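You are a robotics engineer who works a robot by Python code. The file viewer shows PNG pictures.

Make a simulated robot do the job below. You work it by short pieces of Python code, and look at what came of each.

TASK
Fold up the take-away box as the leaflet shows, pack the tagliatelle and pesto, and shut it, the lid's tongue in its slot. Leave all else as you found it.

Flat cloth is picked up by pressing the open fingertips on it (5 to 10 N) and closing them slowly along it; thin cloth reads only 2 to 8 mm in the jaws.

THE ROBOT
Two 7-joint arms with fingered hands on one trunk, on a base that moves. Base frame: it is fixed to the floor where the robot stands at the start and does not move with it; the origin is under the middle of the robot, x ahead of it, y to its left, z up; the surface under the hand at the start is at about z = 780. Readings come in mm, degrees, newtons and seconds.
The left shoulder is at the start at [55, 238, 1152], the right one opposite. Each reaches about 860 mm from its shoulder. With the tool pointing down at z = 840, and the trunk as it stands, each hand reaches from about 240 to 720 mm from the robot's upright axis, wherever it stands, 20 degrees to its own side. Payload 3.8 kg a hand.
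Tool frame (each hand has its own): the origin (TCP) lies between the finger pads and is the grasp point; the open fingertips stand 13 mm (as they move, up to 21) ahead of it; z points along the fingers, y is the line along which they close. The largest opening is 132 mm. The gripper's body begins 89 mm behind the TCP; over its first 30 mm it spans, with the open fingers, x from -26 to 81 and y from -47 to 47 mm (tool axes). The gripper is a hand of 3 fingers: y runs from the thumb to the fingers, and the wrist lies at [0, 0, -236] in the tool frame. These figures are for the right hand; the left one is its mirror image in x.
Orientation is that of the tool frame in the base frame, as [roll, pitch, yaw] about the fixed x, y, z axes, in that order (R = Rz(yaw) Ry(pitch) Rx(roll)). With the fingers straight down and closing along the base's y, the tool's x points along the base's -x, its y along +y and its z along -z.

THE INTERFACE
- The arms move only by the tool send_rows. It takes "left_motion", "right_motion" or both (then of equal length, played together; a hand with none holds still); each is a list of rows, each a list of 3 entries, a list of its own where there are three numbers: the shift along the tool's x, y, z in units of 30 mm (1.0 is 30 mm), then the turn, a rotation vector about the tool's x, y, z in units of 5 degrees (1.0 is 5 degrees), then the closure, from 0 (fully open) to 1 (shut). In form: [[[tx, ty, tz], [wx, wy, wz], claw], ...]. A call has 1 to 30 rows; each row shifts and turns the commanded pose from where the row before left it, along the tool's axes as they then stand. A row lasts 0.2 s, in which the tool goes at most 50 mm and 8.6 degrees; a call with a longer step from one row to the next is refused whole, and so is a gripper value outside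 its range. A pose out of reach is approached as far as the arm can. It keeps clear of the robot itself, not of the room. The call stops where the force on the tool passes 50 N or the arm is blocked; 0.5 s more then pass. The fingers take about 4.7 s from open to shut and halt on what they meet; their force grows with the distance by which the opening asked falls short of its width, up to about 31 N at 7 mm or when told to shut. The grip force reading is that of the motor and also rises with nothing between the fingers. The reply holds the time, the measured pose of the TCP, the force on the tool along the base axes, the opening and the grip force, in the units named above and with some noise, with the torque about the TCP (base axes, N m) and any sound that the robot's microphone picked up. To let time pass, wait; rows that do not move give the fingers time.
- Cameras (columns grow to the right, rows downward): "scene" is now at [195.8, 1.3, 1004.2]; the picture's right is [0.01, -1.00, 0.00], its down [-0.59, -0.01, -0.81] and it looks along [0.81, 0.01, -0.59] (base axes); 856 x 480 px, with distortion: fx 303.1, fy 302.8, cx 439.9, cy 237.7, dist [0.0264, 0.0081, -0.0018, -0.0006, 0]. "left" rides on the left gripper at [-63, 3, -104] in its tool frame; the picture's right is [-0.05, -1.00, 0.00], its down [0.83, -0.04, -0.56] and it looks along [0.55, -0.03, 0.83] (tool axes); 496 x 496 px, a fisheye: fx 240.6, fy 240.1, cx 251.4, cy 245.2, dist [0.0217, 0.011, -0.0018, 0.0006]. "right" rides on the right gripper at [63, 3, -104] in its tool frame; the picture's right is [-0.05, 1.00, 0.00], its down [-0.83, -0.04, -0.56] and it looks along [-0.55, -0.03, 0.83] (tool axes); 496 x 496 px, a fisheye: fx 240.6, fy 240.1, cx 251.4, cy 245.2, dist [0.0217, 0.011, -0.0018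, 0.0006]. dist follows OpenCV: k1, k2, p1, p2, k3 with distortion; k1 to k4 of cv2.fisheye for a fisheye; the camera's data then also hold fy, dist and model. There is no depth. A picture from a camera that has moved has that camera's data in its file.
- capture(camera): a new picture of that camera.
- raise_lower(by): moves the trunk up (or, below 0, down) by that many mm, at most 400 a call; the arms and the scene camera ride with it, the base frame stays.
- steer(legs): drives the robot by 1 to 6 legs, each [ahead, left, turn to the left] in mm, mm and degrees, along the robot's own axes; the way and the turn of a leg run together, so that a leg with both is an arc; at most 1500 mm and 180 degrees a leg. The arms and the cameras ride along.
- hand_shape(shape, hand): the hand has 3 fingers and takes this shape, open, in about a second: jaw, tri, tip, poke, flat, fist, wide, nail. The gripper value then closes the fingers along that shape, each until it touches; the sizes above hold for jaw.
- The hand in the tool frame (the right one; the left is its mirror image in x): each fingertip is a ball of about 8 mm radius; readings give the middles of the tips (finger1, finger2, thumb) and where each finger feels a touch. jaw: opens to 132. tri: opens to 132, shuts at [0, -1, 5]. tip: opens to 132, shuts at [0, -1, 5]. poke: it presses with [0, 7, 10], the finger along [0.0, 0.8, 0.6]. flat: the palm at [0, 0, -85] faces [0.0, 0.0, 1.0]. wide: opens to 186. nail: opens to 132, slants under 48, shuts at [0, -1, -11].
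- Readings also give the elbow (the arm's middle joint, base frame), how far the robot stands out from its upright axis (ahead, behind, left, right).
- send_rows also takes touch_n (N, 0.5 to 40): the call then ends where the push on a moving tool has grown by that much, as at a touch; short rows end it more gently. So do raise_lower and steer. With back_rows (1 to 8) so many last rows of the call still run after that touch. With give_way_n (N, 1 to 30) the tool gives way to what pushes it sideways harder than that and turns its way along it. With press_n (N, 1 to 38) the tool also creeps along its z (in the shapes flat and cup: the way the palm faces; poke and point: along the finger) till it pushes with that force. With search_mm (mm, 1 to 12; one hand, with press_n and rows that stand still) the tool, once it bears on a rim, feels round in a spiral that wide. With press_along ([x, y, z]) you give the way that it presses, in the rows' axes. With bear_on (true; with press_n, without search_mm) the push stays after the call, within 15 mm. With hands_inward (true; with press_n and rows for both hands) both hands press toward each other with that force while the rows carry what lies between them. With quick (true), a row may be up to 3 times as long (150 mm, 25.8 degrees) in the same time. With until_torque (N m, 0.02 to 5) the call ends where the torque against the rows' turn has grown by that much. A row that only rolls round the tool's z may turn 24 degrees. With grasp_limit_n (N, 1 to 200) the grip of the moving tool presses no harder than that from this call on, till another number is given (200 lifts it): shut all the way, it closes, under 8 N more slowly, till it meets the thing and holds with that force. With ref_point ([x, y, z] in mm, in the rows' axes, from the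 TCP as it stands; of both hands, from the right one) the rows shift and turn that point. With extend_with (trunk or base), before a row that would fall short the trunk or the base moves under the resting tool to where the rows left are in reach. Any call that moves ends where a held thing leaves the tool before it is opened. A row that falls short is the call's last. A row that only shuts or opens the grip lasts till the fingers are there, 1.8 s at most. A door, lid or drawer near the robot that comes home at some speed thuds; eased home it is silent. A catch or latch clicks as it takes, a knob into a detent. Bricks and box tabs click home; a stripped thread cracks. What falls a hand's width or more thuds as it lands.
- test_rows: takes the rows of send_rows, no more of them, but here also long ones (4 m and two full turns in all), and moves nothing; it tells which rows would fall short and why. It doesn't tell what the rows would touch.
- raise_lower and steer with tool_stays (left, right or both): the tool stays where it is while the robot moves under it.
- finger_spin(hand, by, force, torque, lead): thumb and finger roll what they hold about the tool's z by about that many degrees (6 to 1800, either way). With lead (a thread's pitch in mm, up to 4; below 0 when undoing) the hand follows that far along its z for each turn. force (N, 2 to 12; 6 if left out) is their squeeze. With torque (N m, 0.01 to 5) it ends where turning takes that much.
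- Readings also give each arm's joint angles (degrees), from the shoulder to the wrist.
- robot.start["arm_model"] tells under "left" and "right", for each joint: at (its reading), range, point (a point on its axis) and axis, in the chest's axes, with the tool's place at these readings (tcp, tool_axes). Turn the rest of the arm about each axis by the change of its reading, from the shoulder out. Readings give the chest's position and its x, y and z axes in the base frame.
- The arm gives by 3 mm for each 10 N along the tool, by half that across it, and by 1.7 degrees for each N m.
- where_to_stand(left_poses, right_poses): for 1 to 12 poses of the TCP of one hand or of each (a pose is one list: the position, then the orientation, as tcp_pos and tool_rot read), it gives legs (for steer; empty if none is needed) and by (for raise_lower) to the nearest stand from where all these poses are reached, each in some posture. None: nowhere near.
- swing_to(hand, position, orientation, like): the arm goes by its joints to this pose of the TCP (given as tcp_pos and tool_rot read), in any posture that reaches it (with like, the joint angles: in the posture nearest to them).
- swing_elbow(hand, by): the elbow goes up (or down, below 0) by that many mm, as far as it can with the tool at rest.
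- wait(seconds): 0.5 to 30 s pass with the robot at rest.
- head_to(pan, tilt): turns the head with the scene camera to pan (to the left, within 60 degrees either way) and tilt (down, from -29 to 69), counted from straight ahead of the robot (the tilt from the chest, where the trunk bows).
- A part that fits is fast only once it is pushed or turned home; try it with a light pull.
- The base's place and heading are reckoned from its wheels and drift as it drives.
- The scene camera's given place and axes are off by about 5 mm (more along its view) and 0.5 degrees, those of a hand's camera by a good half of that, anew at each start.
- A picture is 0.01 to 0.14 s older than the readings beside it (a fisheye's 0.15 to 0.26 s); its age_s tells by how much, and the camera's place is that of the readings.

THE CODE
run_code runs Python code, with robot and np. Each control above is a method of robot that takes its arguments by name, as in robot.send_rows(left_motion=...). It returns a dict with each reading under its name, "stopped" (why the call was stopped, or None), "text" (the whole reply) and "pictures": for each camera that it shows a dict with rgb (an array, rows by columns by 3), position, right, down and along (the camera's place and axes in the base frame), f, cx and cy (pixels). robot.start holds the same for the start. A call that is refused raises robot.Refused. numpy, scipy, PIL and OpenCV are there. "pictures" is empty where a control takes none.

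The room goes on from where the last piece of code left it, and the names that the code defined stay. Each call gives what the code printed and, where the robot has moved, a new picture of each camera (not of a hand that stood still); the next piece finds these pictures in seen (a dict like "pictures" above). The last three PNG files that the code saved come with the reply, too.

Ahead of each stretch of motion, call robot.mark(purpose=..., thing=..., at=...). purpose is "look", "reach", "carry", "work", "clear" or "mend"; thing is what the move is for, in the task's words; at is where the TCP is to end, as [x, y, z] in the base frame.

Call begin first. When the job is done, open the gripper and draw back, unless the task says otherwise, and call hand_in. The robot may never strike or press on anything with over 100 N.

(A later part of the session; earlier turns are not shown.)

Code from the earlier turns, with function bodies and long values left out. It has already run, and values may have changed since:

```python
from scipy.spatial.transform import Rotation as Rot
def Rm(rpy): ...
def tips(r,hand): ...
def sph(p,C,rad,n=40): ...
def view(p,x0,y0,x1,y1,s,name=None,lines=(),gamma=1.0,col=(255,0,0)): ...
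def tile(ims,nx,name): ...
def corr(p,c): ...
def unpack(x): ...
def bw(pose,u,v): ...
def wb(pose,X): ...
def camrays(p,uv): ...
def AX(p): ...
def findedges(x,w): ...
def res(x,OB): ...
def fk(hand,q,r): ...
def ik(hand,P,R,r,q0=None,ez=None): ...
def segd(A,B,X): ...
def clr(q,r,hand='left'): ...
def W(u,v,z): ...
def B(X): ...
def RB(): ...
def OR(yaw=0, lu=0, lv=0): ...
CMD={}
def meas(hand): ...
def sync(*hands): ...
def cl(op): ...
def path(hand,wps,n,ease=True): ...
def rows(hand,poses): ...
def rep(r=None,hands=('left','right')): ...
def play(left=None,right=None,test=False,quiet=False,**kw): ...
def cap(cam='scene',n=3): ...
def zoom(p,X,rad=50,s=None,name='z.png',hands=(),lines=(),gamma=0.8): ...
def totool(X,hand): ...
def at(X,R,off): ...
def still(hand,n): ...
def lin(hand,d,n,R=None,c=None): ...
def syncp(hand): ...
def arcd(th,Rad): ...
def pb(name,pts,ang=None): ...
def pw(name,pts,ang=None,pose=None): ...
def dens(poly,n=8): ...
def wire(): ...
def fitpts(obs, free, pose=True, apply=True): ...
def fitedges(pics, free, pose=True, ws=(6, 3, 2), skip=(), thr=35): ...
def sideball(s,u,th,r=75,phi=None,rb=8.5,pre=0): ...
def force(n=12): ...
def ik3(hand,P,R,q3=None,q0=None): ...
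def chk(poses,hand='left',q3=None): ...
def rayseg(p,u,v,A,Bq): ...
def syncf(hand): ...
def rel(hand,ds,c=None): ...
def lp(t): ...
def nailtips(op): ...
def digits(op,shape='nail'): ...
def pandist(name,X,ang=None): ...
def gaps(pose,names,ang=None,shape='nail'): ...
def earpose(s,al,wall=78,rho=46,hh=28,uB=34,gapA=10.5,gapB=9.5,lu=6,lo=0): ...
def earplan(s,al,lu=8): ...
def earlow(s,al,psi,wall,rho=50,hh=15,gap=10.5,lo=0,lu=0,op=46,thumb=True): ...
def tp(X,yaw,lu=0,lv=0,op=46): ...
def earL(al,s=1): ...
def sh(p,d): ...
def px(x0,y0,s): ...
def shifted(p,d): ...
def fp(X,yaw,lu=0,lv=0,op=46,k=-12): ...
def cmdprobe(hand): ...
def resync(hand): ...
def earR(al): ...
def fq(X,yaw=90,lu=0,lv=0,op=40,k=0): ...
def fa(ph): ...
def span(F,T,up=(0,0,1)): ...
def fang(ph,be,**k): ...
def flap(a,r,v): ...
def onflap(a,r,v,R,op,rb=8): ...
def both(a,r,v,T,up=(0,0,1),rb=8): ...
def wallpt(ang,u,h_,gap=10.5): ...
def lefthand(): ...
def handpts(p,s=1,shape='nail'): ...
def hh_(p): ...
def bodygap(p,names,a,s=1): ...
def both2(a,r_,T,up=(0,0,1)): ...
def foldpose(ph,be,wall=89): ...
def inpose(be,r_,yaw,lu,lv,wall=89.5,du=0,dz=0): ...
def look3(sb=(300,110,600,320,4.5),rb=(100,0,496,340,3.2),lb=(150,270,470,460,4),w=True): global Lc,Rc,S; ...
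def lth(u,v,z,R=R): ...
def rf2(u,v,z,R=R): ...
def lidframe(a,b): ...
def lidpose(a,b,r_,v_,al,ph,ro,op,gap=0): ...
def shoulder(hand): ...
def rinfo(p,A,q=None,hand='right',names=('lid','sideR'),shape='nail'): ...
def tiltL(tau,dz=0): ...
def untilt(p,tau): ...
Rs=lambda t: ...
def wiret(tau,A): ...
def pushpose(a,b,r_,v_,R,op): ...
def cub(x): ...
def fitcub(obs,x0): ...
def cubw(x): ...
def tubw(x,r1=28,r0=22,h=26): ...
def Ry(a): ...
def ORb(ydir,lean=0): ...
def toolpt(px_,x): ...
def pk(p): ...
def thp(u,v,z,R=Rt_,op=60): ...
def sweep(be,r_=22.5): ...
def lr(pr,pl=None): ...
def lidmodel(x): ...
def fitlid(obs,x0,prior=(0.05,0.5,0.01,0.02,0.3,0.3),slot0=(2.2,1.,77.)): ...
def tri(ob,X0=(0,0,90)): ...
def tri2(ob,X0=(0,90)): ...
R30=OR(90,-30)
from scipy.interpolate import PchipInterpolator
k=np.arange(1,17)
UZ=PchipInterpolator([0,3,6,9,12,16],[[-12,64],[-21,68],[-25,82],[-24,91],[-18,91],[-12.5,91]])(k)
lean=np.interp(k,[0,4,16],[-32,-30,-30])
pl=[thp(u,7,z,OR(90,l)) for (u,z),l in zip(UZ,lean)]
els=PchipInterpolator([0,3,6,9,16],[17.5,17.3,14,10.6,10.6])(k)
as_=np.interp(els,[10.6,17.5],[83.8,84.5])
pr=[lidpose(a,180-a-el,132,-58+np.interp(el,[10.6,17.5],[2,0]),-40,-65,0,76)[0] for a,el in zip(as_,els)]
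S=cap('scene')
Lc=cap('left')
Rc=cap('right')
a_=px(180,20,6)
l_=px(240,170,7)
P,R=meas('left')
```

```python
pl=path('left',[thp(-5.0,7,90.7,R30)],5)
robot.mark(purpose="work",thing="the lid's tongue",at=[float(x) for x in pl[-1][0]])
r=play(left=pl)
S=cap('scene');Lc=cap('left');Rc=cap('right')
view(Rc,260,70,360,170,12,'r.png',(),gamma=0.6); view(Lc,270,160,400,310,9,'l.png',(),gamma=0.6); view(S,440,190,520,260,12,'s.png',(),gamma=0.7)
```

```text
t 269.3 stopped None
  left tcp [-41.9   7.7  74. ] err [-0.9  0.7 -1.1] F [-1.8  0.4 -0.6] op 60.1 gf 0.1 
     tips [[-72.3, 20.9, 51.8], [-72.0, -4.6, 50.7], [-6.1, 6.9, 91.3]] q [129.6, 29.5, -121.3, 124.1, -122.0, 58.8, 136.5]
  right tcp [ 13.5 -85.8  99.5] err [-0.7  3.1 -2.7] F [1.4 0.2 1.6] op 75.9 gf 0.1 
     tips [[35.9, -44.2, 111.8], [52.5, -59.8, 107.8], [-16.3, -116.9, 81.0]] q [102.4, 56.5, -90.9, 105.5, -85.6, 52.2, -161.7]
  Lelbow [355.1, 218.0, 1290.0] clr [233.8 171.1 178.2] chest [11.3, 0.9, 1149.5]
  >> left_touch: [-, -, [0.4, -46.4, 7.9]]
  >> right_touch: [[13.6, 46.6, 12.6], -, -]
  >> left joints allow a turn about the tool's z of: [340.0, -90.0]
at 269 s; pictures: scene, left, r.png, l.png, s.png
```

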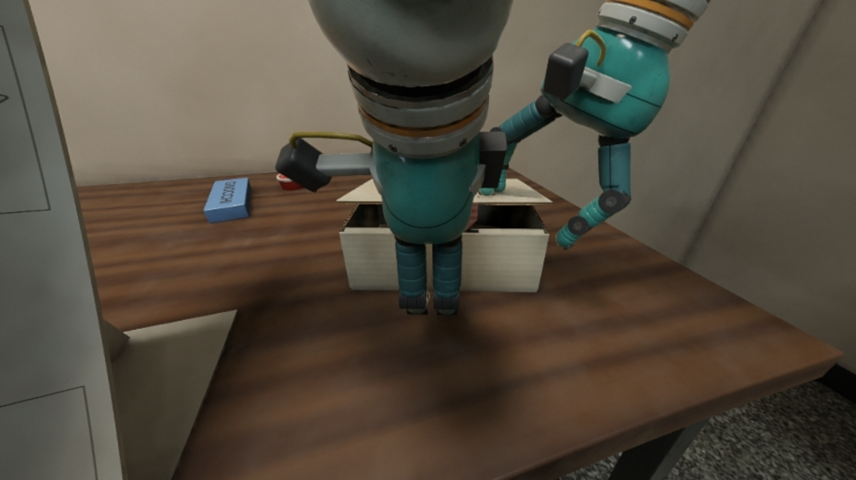

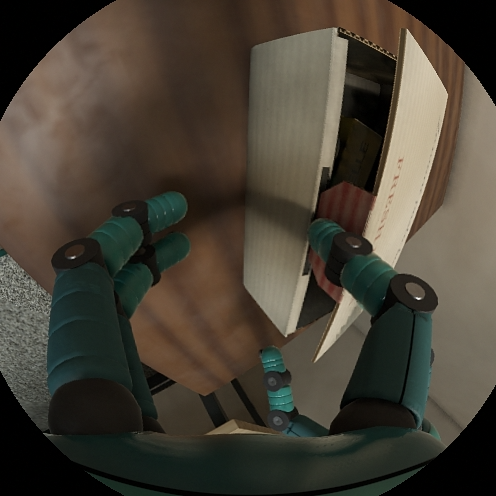

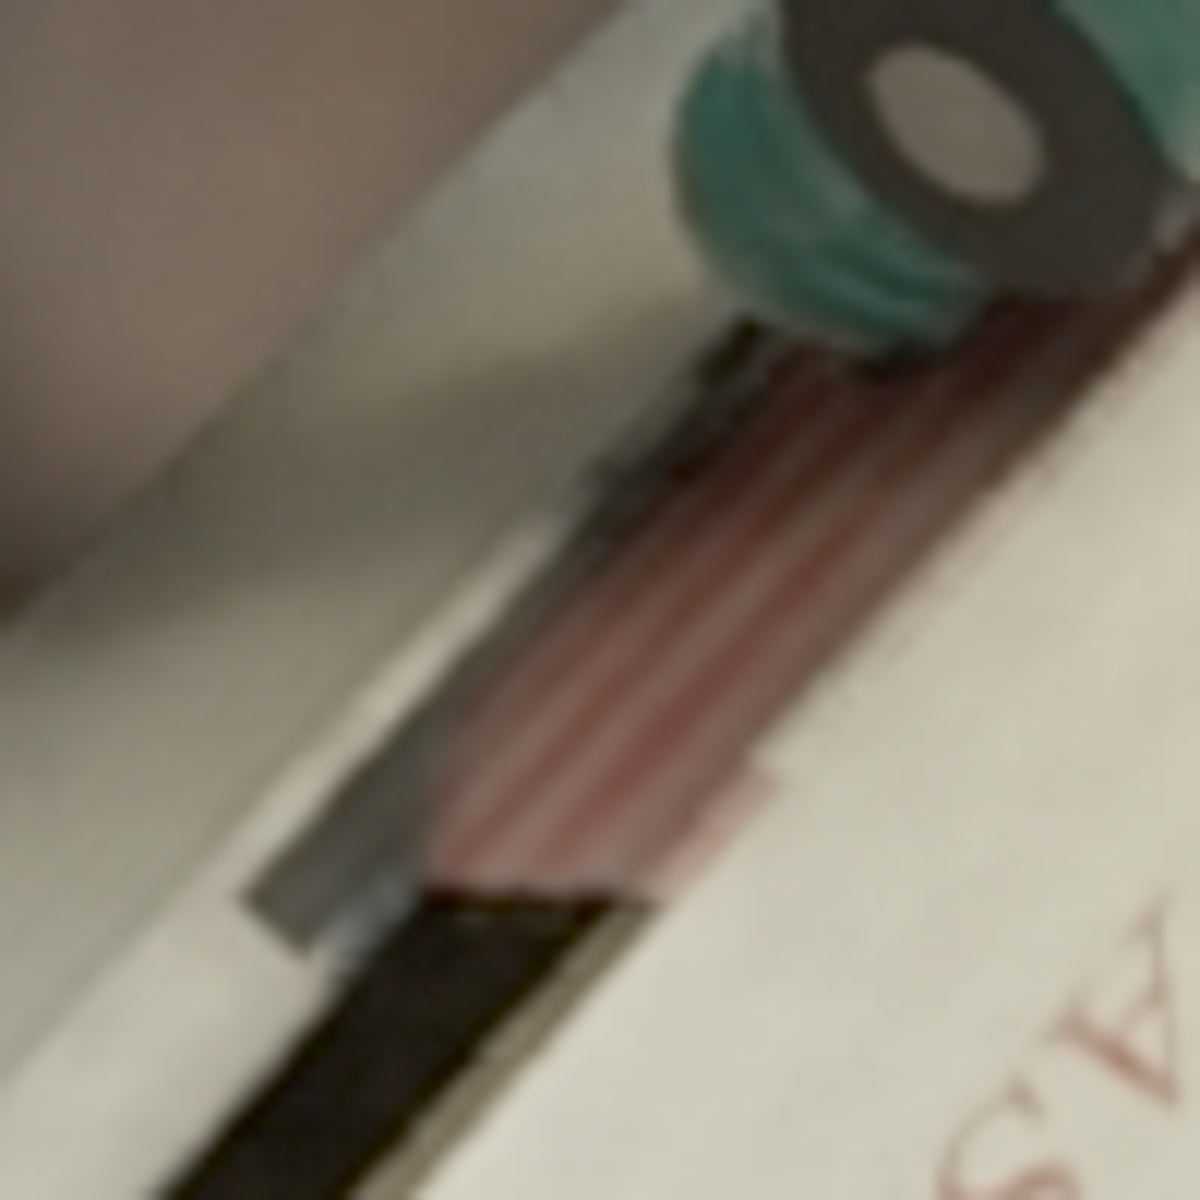

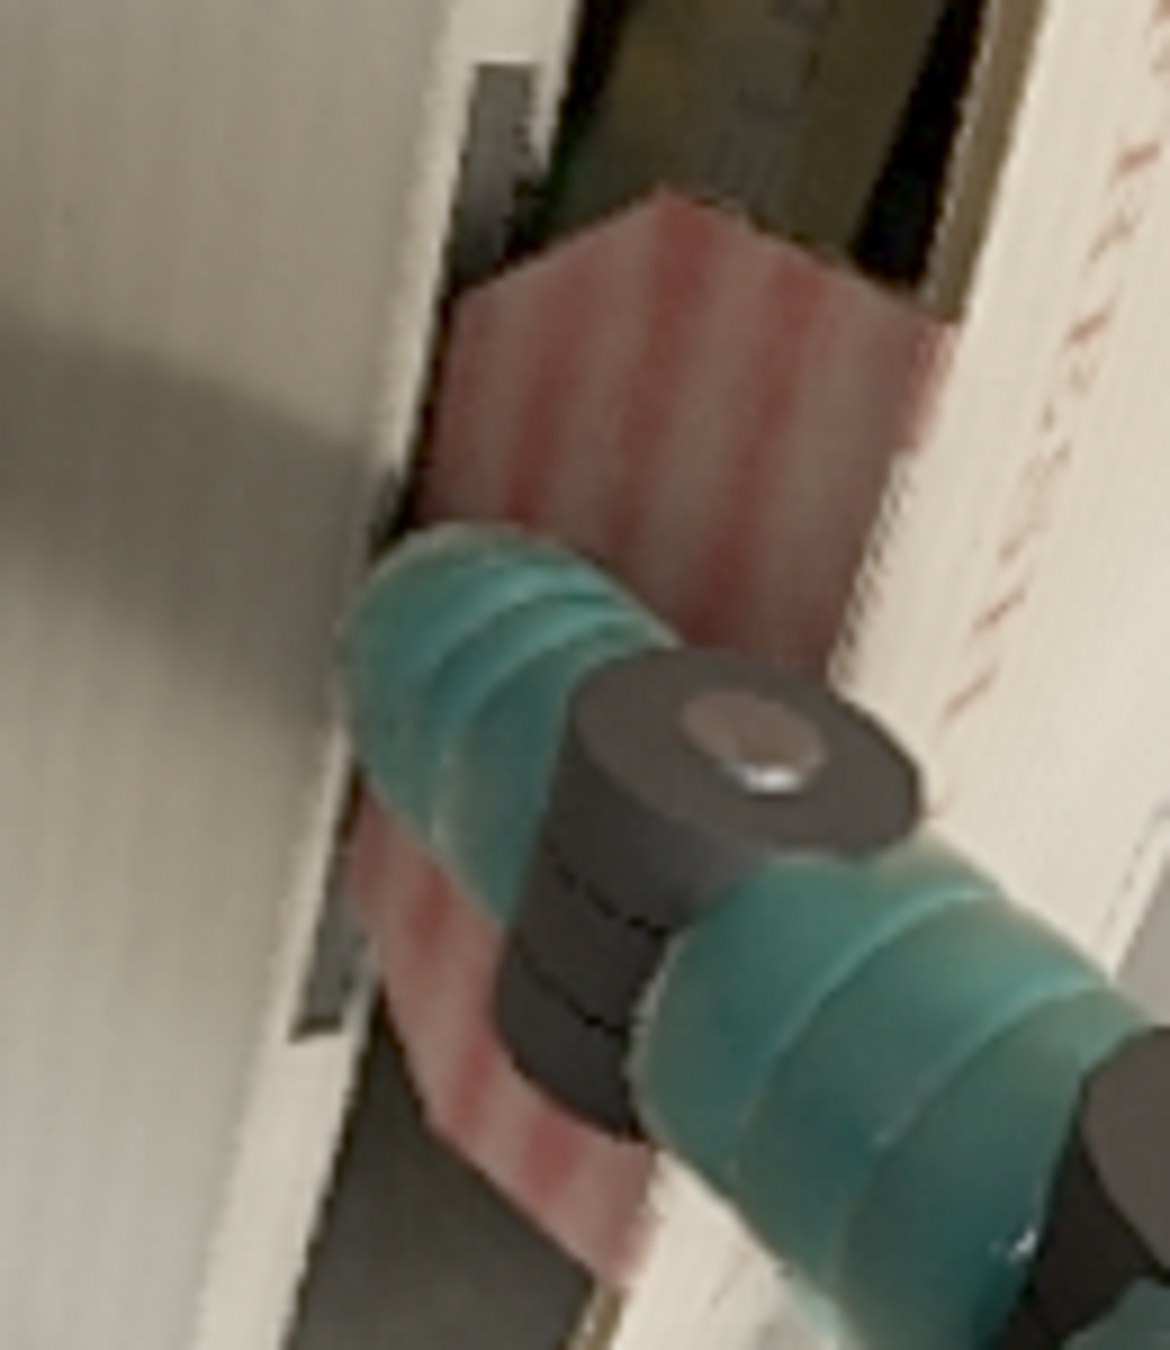

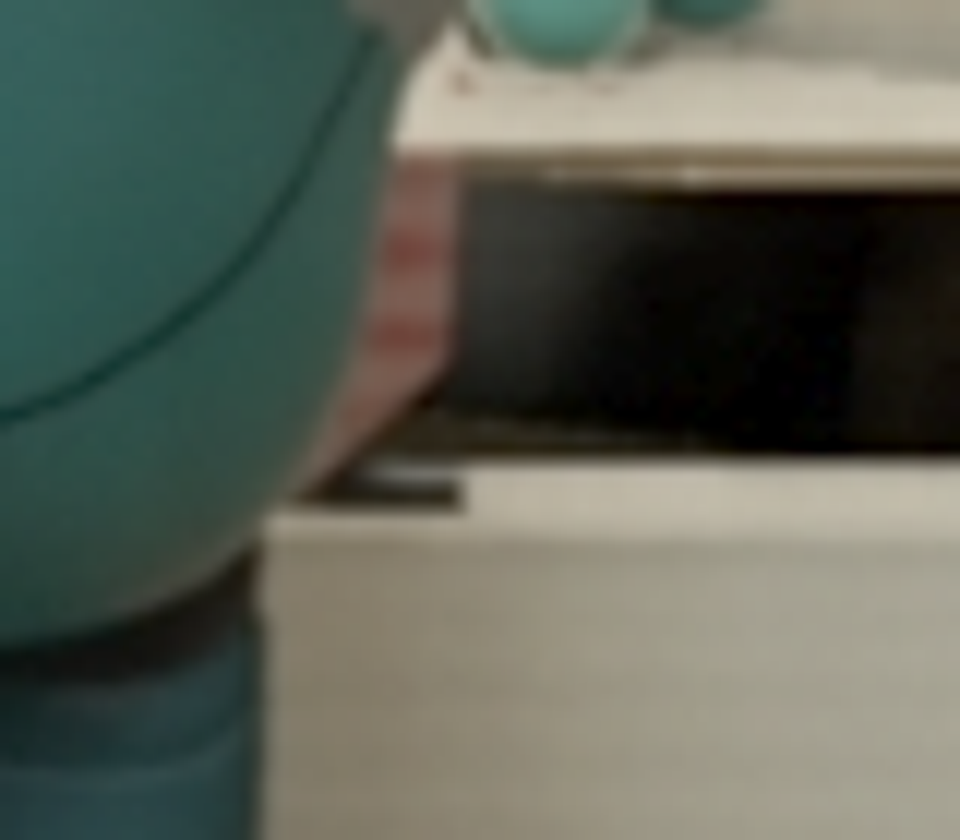

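```python
def lp(el,a,v=-56): return lidpose(a,180-a-el,132,v,-40,-65,0,76)[0]
pr=path('right',[lp(7,83.5)],6)
pl=[thp(u,7,z,R30) for u,z in [(-5.3,89.8),(-5.8,88.3),(-6.8,87.5),(-8.5,87.5),(-10.5,87.5),(-12,87.5)]]
robot.mark(purpose="work",thing="the lid's tongue into its slot",at=[float(x) for x in pr[-1][0]])
r=play(left=pl,right=pr)
S=cap('scene');Lc=cap('left');Rc=cap('right')
view(Rc,240,50,380,190,8,'r.png',(),gamma=0.6); view(Lc,270,150,400,310,8,'l.png',(),gamma=0.6)
```

```text
t 270.8 stopped None
  left tcp [-48.9   8.3  71.3] err [-0.9  1.3 -0.6] F [-0.1 -0.2  0. ] op 60.6 gf 0.1 
     tips [[-79.3, 21.5, 49.1], [-79.0, -4.0, 48.0], [-11.5, 7.9, 86.9]] q [129.9, 28.7, -121.6, 125.2, -122.7, 59.3, 138.5]
  right tcp [ 10.5 -85.4  89.7] err [-2.8  3.5 -2.5] F [ 1.3 -0.4  1.2] op 77.1 gf 0.0 
     tips [[31.8, -44.3, 103.1], [50.3, -59.4, 100.1], [-18.2, -116.3, 69.4]] q [101.9, 57.1, -92.3, 108.9, -93.1, 49.4, -156.4]
  Lelbow [357.1, 214.2, 1287.7] clr [233.8 172.7 176.3] chest [11.7, 0.8, 1149.1]
  >> right_touch: [[12.5, 46.0, 14.1], -, -]
  >> left joints allow a turn about the tool's z of: [350.0, -90.0]
  >> right joints allow a turn about the tool's z of: [330.0, -10.0]
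at 271 s; pictures: scene, right, left, r.png, l.png
```

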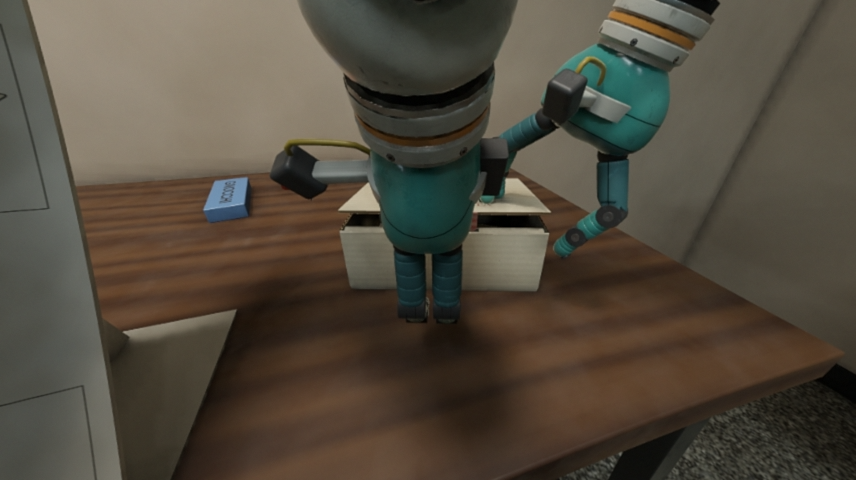

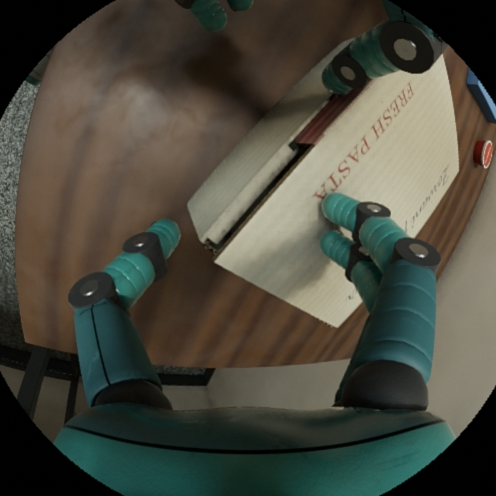

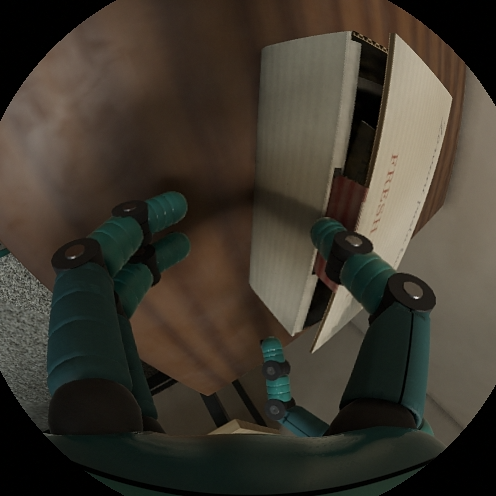

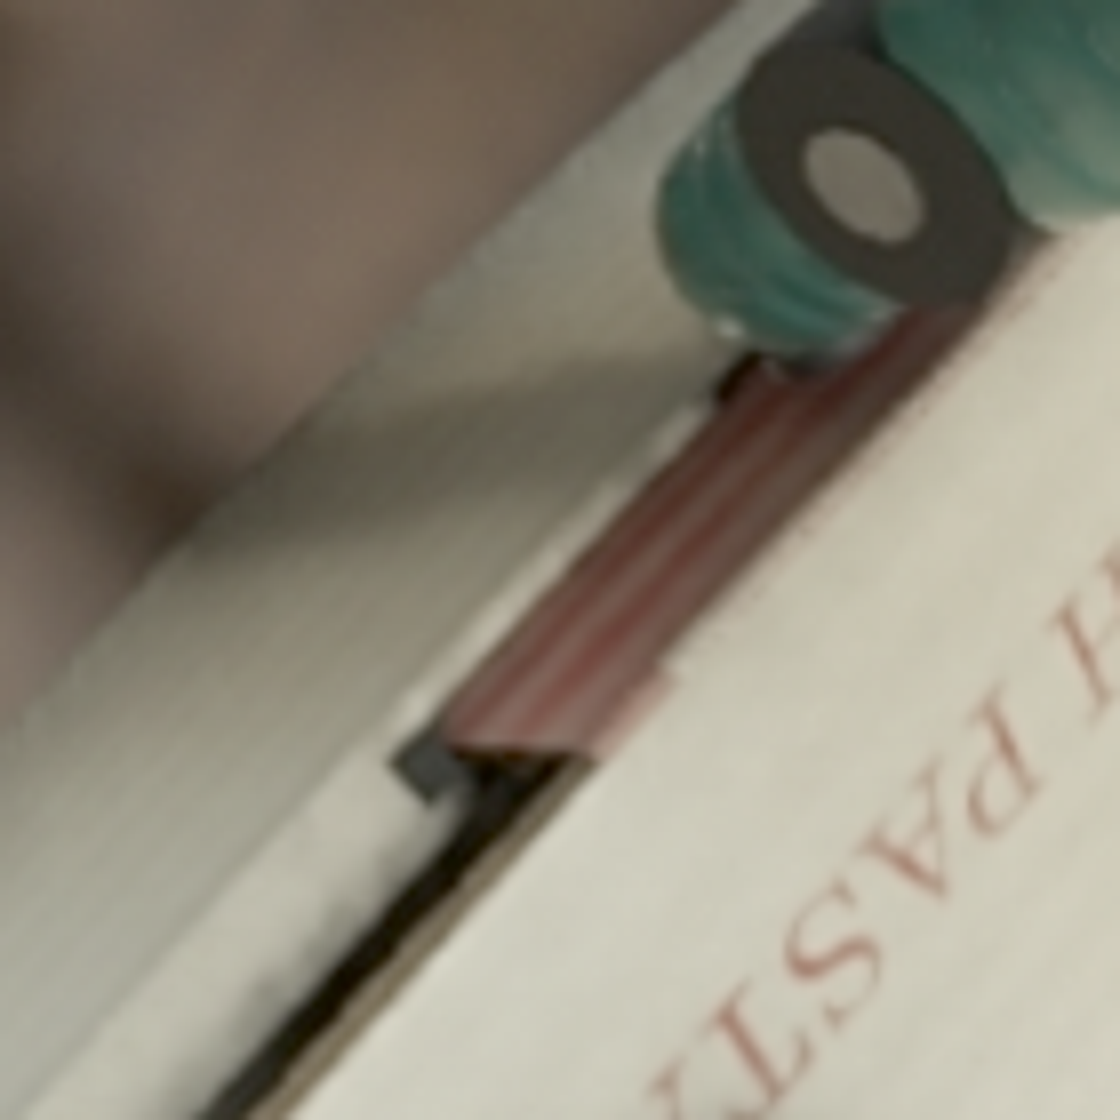

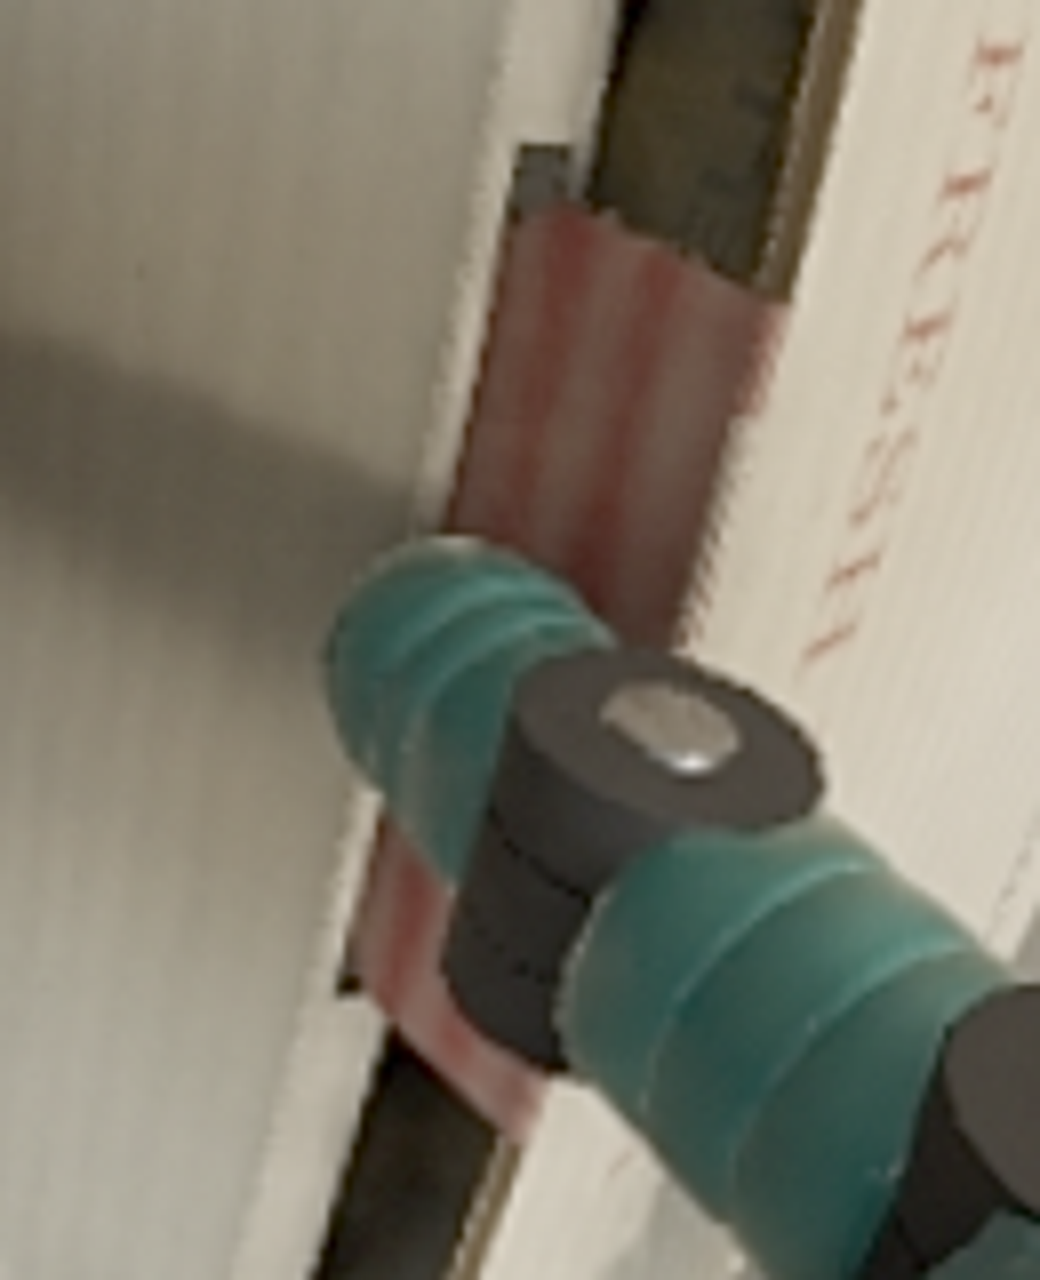

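```python
p1=lp(2,82.3); 
pr=path('right',[p1,sh(p1,[0.3,0,-10])],10)
print(gaps(sh(pr[-1],[-2.8,3.5,-2.5]),('front','sideR')),lr(pr[-1]))
robot.mark(purpose="work",thing="the lid, pressed shut",at=[float(x) for x in pr[-1][0]])
r=play(right=pr,touch_n=7); resync('right')
S=cap('scene');Lc=cap('left');Rc=cap('right')
view(Rc,170,20,470,340,4,'r.png',(),gamma=0.7); view(Lc,230,10,470,370,3.5,'l.png',(),gamma=0.7)
```

```text
{'front': ['22@0', '40@0', '8@0'], 'sideR': ['55@0', '40@0', '11@0']} 32.038378798909264
t 272.4 stopped stopped in row 5 (right hand): the force on the tool changed by as much as was asked; the commanded pose now lies on the row's line, as far along as the tool got
  left tcp [-48.8   8.3  71.4] err [-0.8  1.3 -0.5] F [-0.9  0.3 -0.3] op 60.3 gf 0.1 
     tips [[-79.2, 21.4, 49.2], [-78.8, -4.1, 48.1], [-11.4, 8.0, 87.1]] q [129.9, 28.7, -121.6, 125.2, -122.6, 59.3, 138.5]
  right tcp [ 12.1 -84.4  86.4] err [-2.5  4.5 18.3] F [0.4 0.4 1.3] op 76.8 gf 0.2 
     tips [[32.4, -44.2, 100.4], [51.1, -59.4, 98.7], [-15.7, -115.3, 64.7]] q [101.4, 57.6, -92.7, 111.0, -98.5, 47.9, -153.0]
  Lelbow [357.1, 214.2, 1287.7] clr [233.6 172.5 176. ] chest [11.7, 0.9, 1149.0]
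  >> right_touch: [[13.4, 44.5, 12.6], -, -]
  >> right joints allow a turn about the tool's z of: [330.0, -20.0]
  >> stopped in row 5 (right hand): the force on the tool changed by as much as was asked; the commanded pose now lies on the row's line, as far along as the tool got
at 272 s; pictures: scene, r.png, l.png
```

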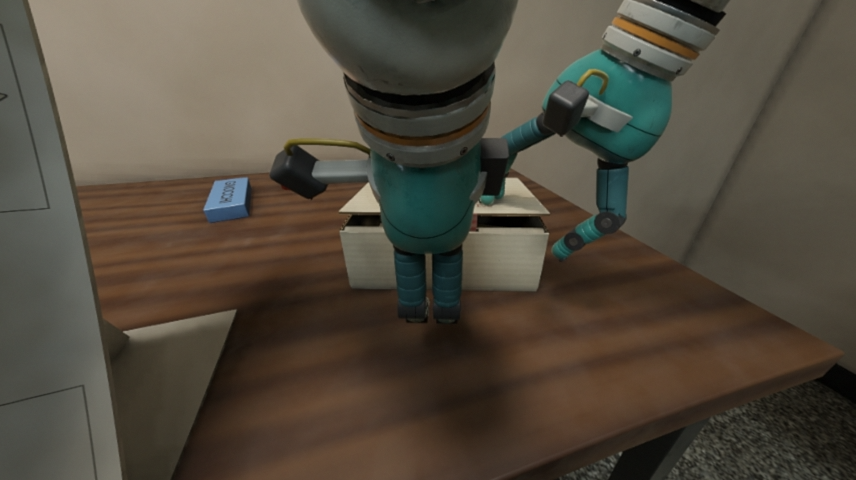

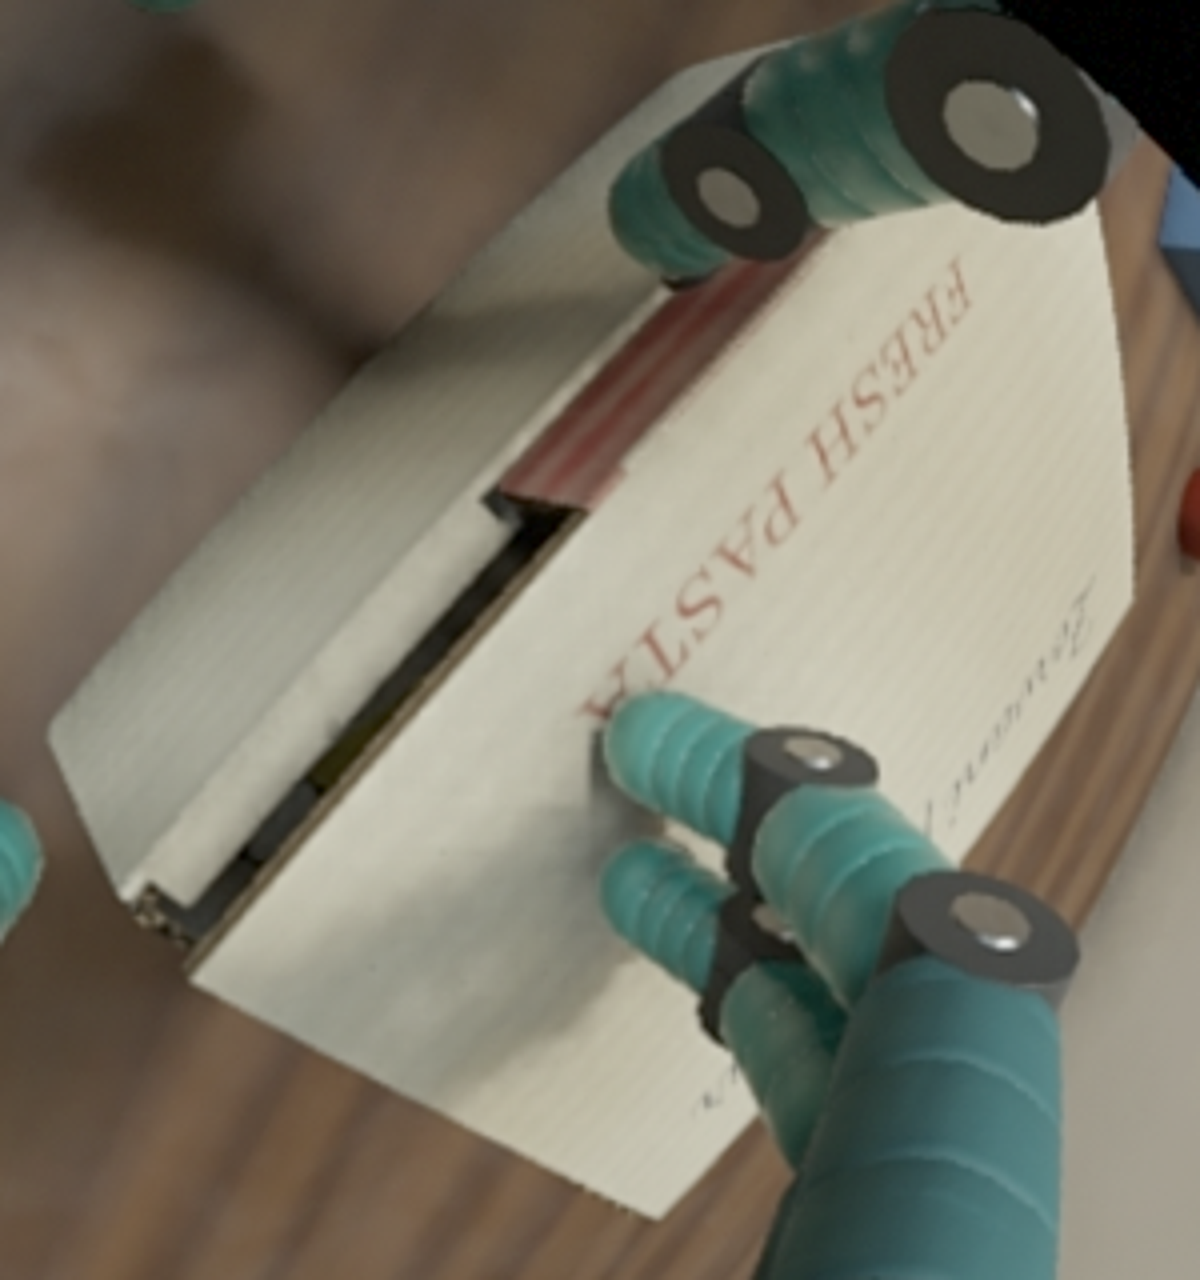

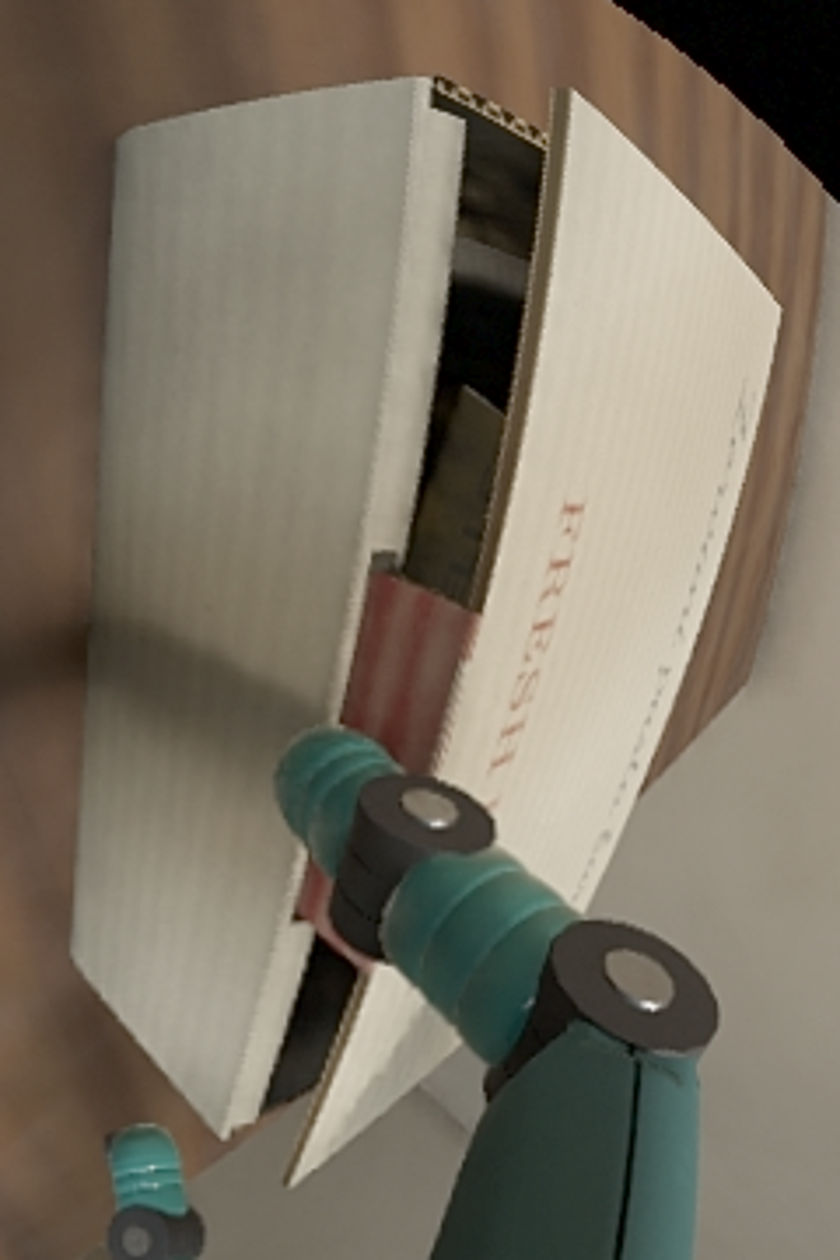

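```python
view(Rc,275,115,335,170,18,'r.png',(),gamma=0.55); view(Lc,320,155,380,205,18,'l.png',(),gamma=0.55); view(S,455,205,500,240,22,'s.png',(),gamma=0.6)
print(B(CMD['right'][0]), np.degrees(Rot.from_matrix(meas('right')[1].T@CMD['right'][1]).as_rotvec()))
```

```text
[ 12.4 -85.   86.1] [-0.7 -1.1 -1.4]
at 272 s; pictures: r.png, l.png, s.png
```

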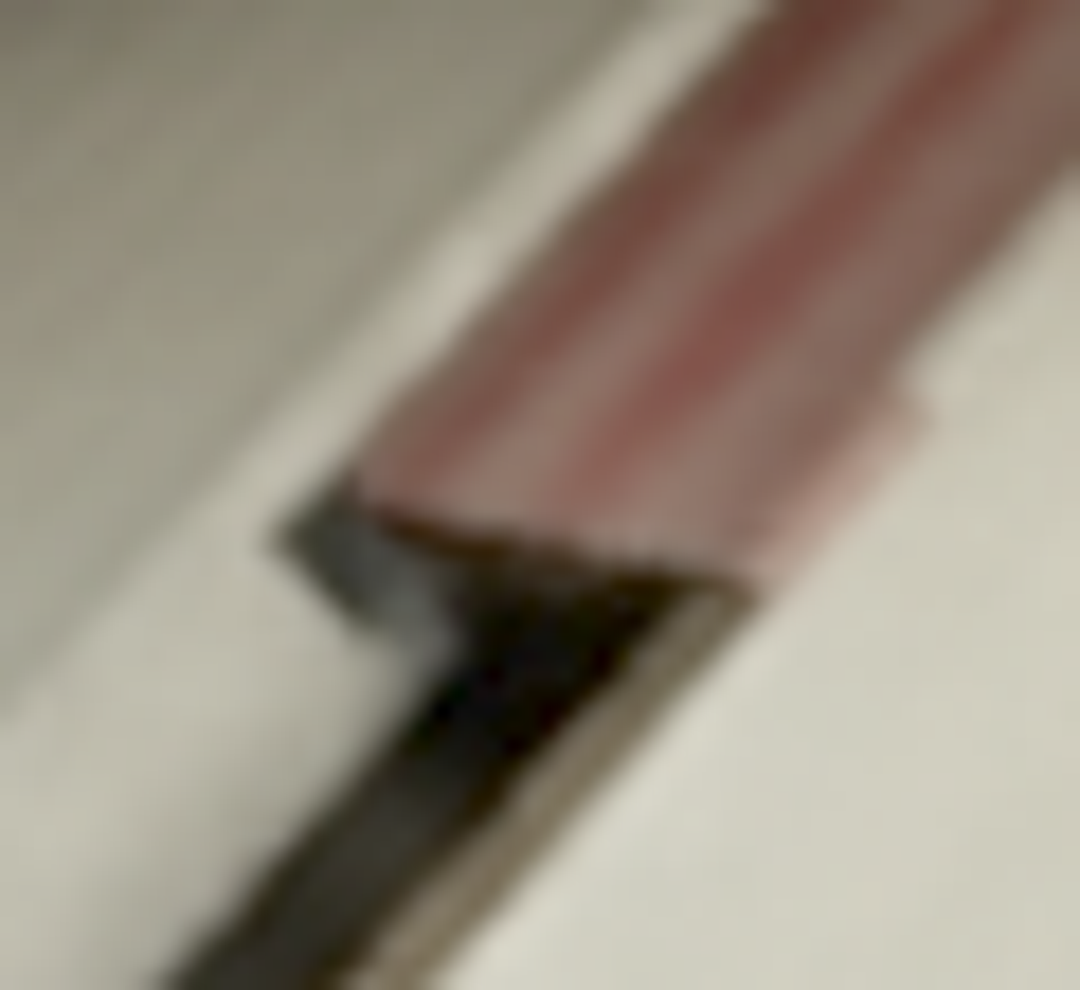

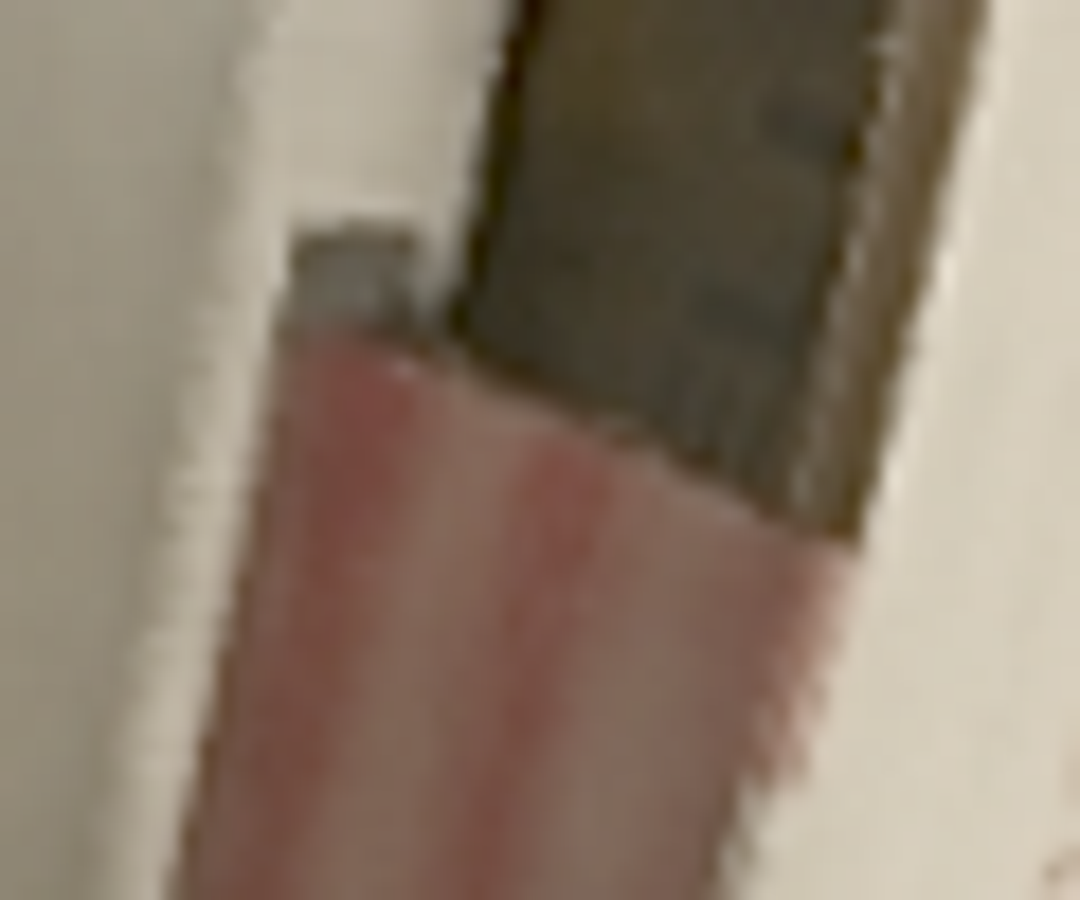

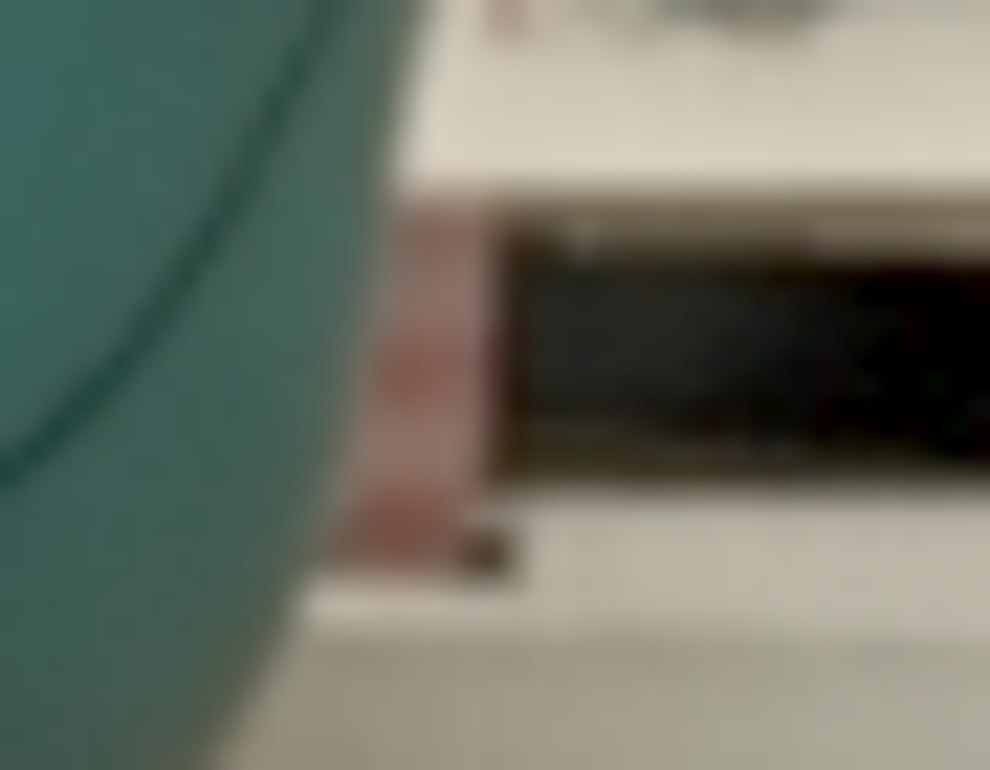

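```python
def avg(cam,n=6):
    ps=[cap(cam) for _ in range(n)]; p=dict(ps[0]); p['rgb']=np.mean([q['rgb'] for q in ps],0).round().astype(np.uint8)
    for k in ('position','right','down','along'): p[k]=np.mean([q[k] for q in ps],0)
    return p
Lc=avg('left');Rc=avg('right')
view(Lc,300,250,350,305,20,'l.png',(),gamma=0.55); view(Rc,275,115,335,170,18,'r.png',(),gamma=0.55); view(Lc,320,155,380,230,16,'l2.png',(),gamma=0.55)
```

```text
at 272 s; pictures: l.png, r.png, l2.png
```

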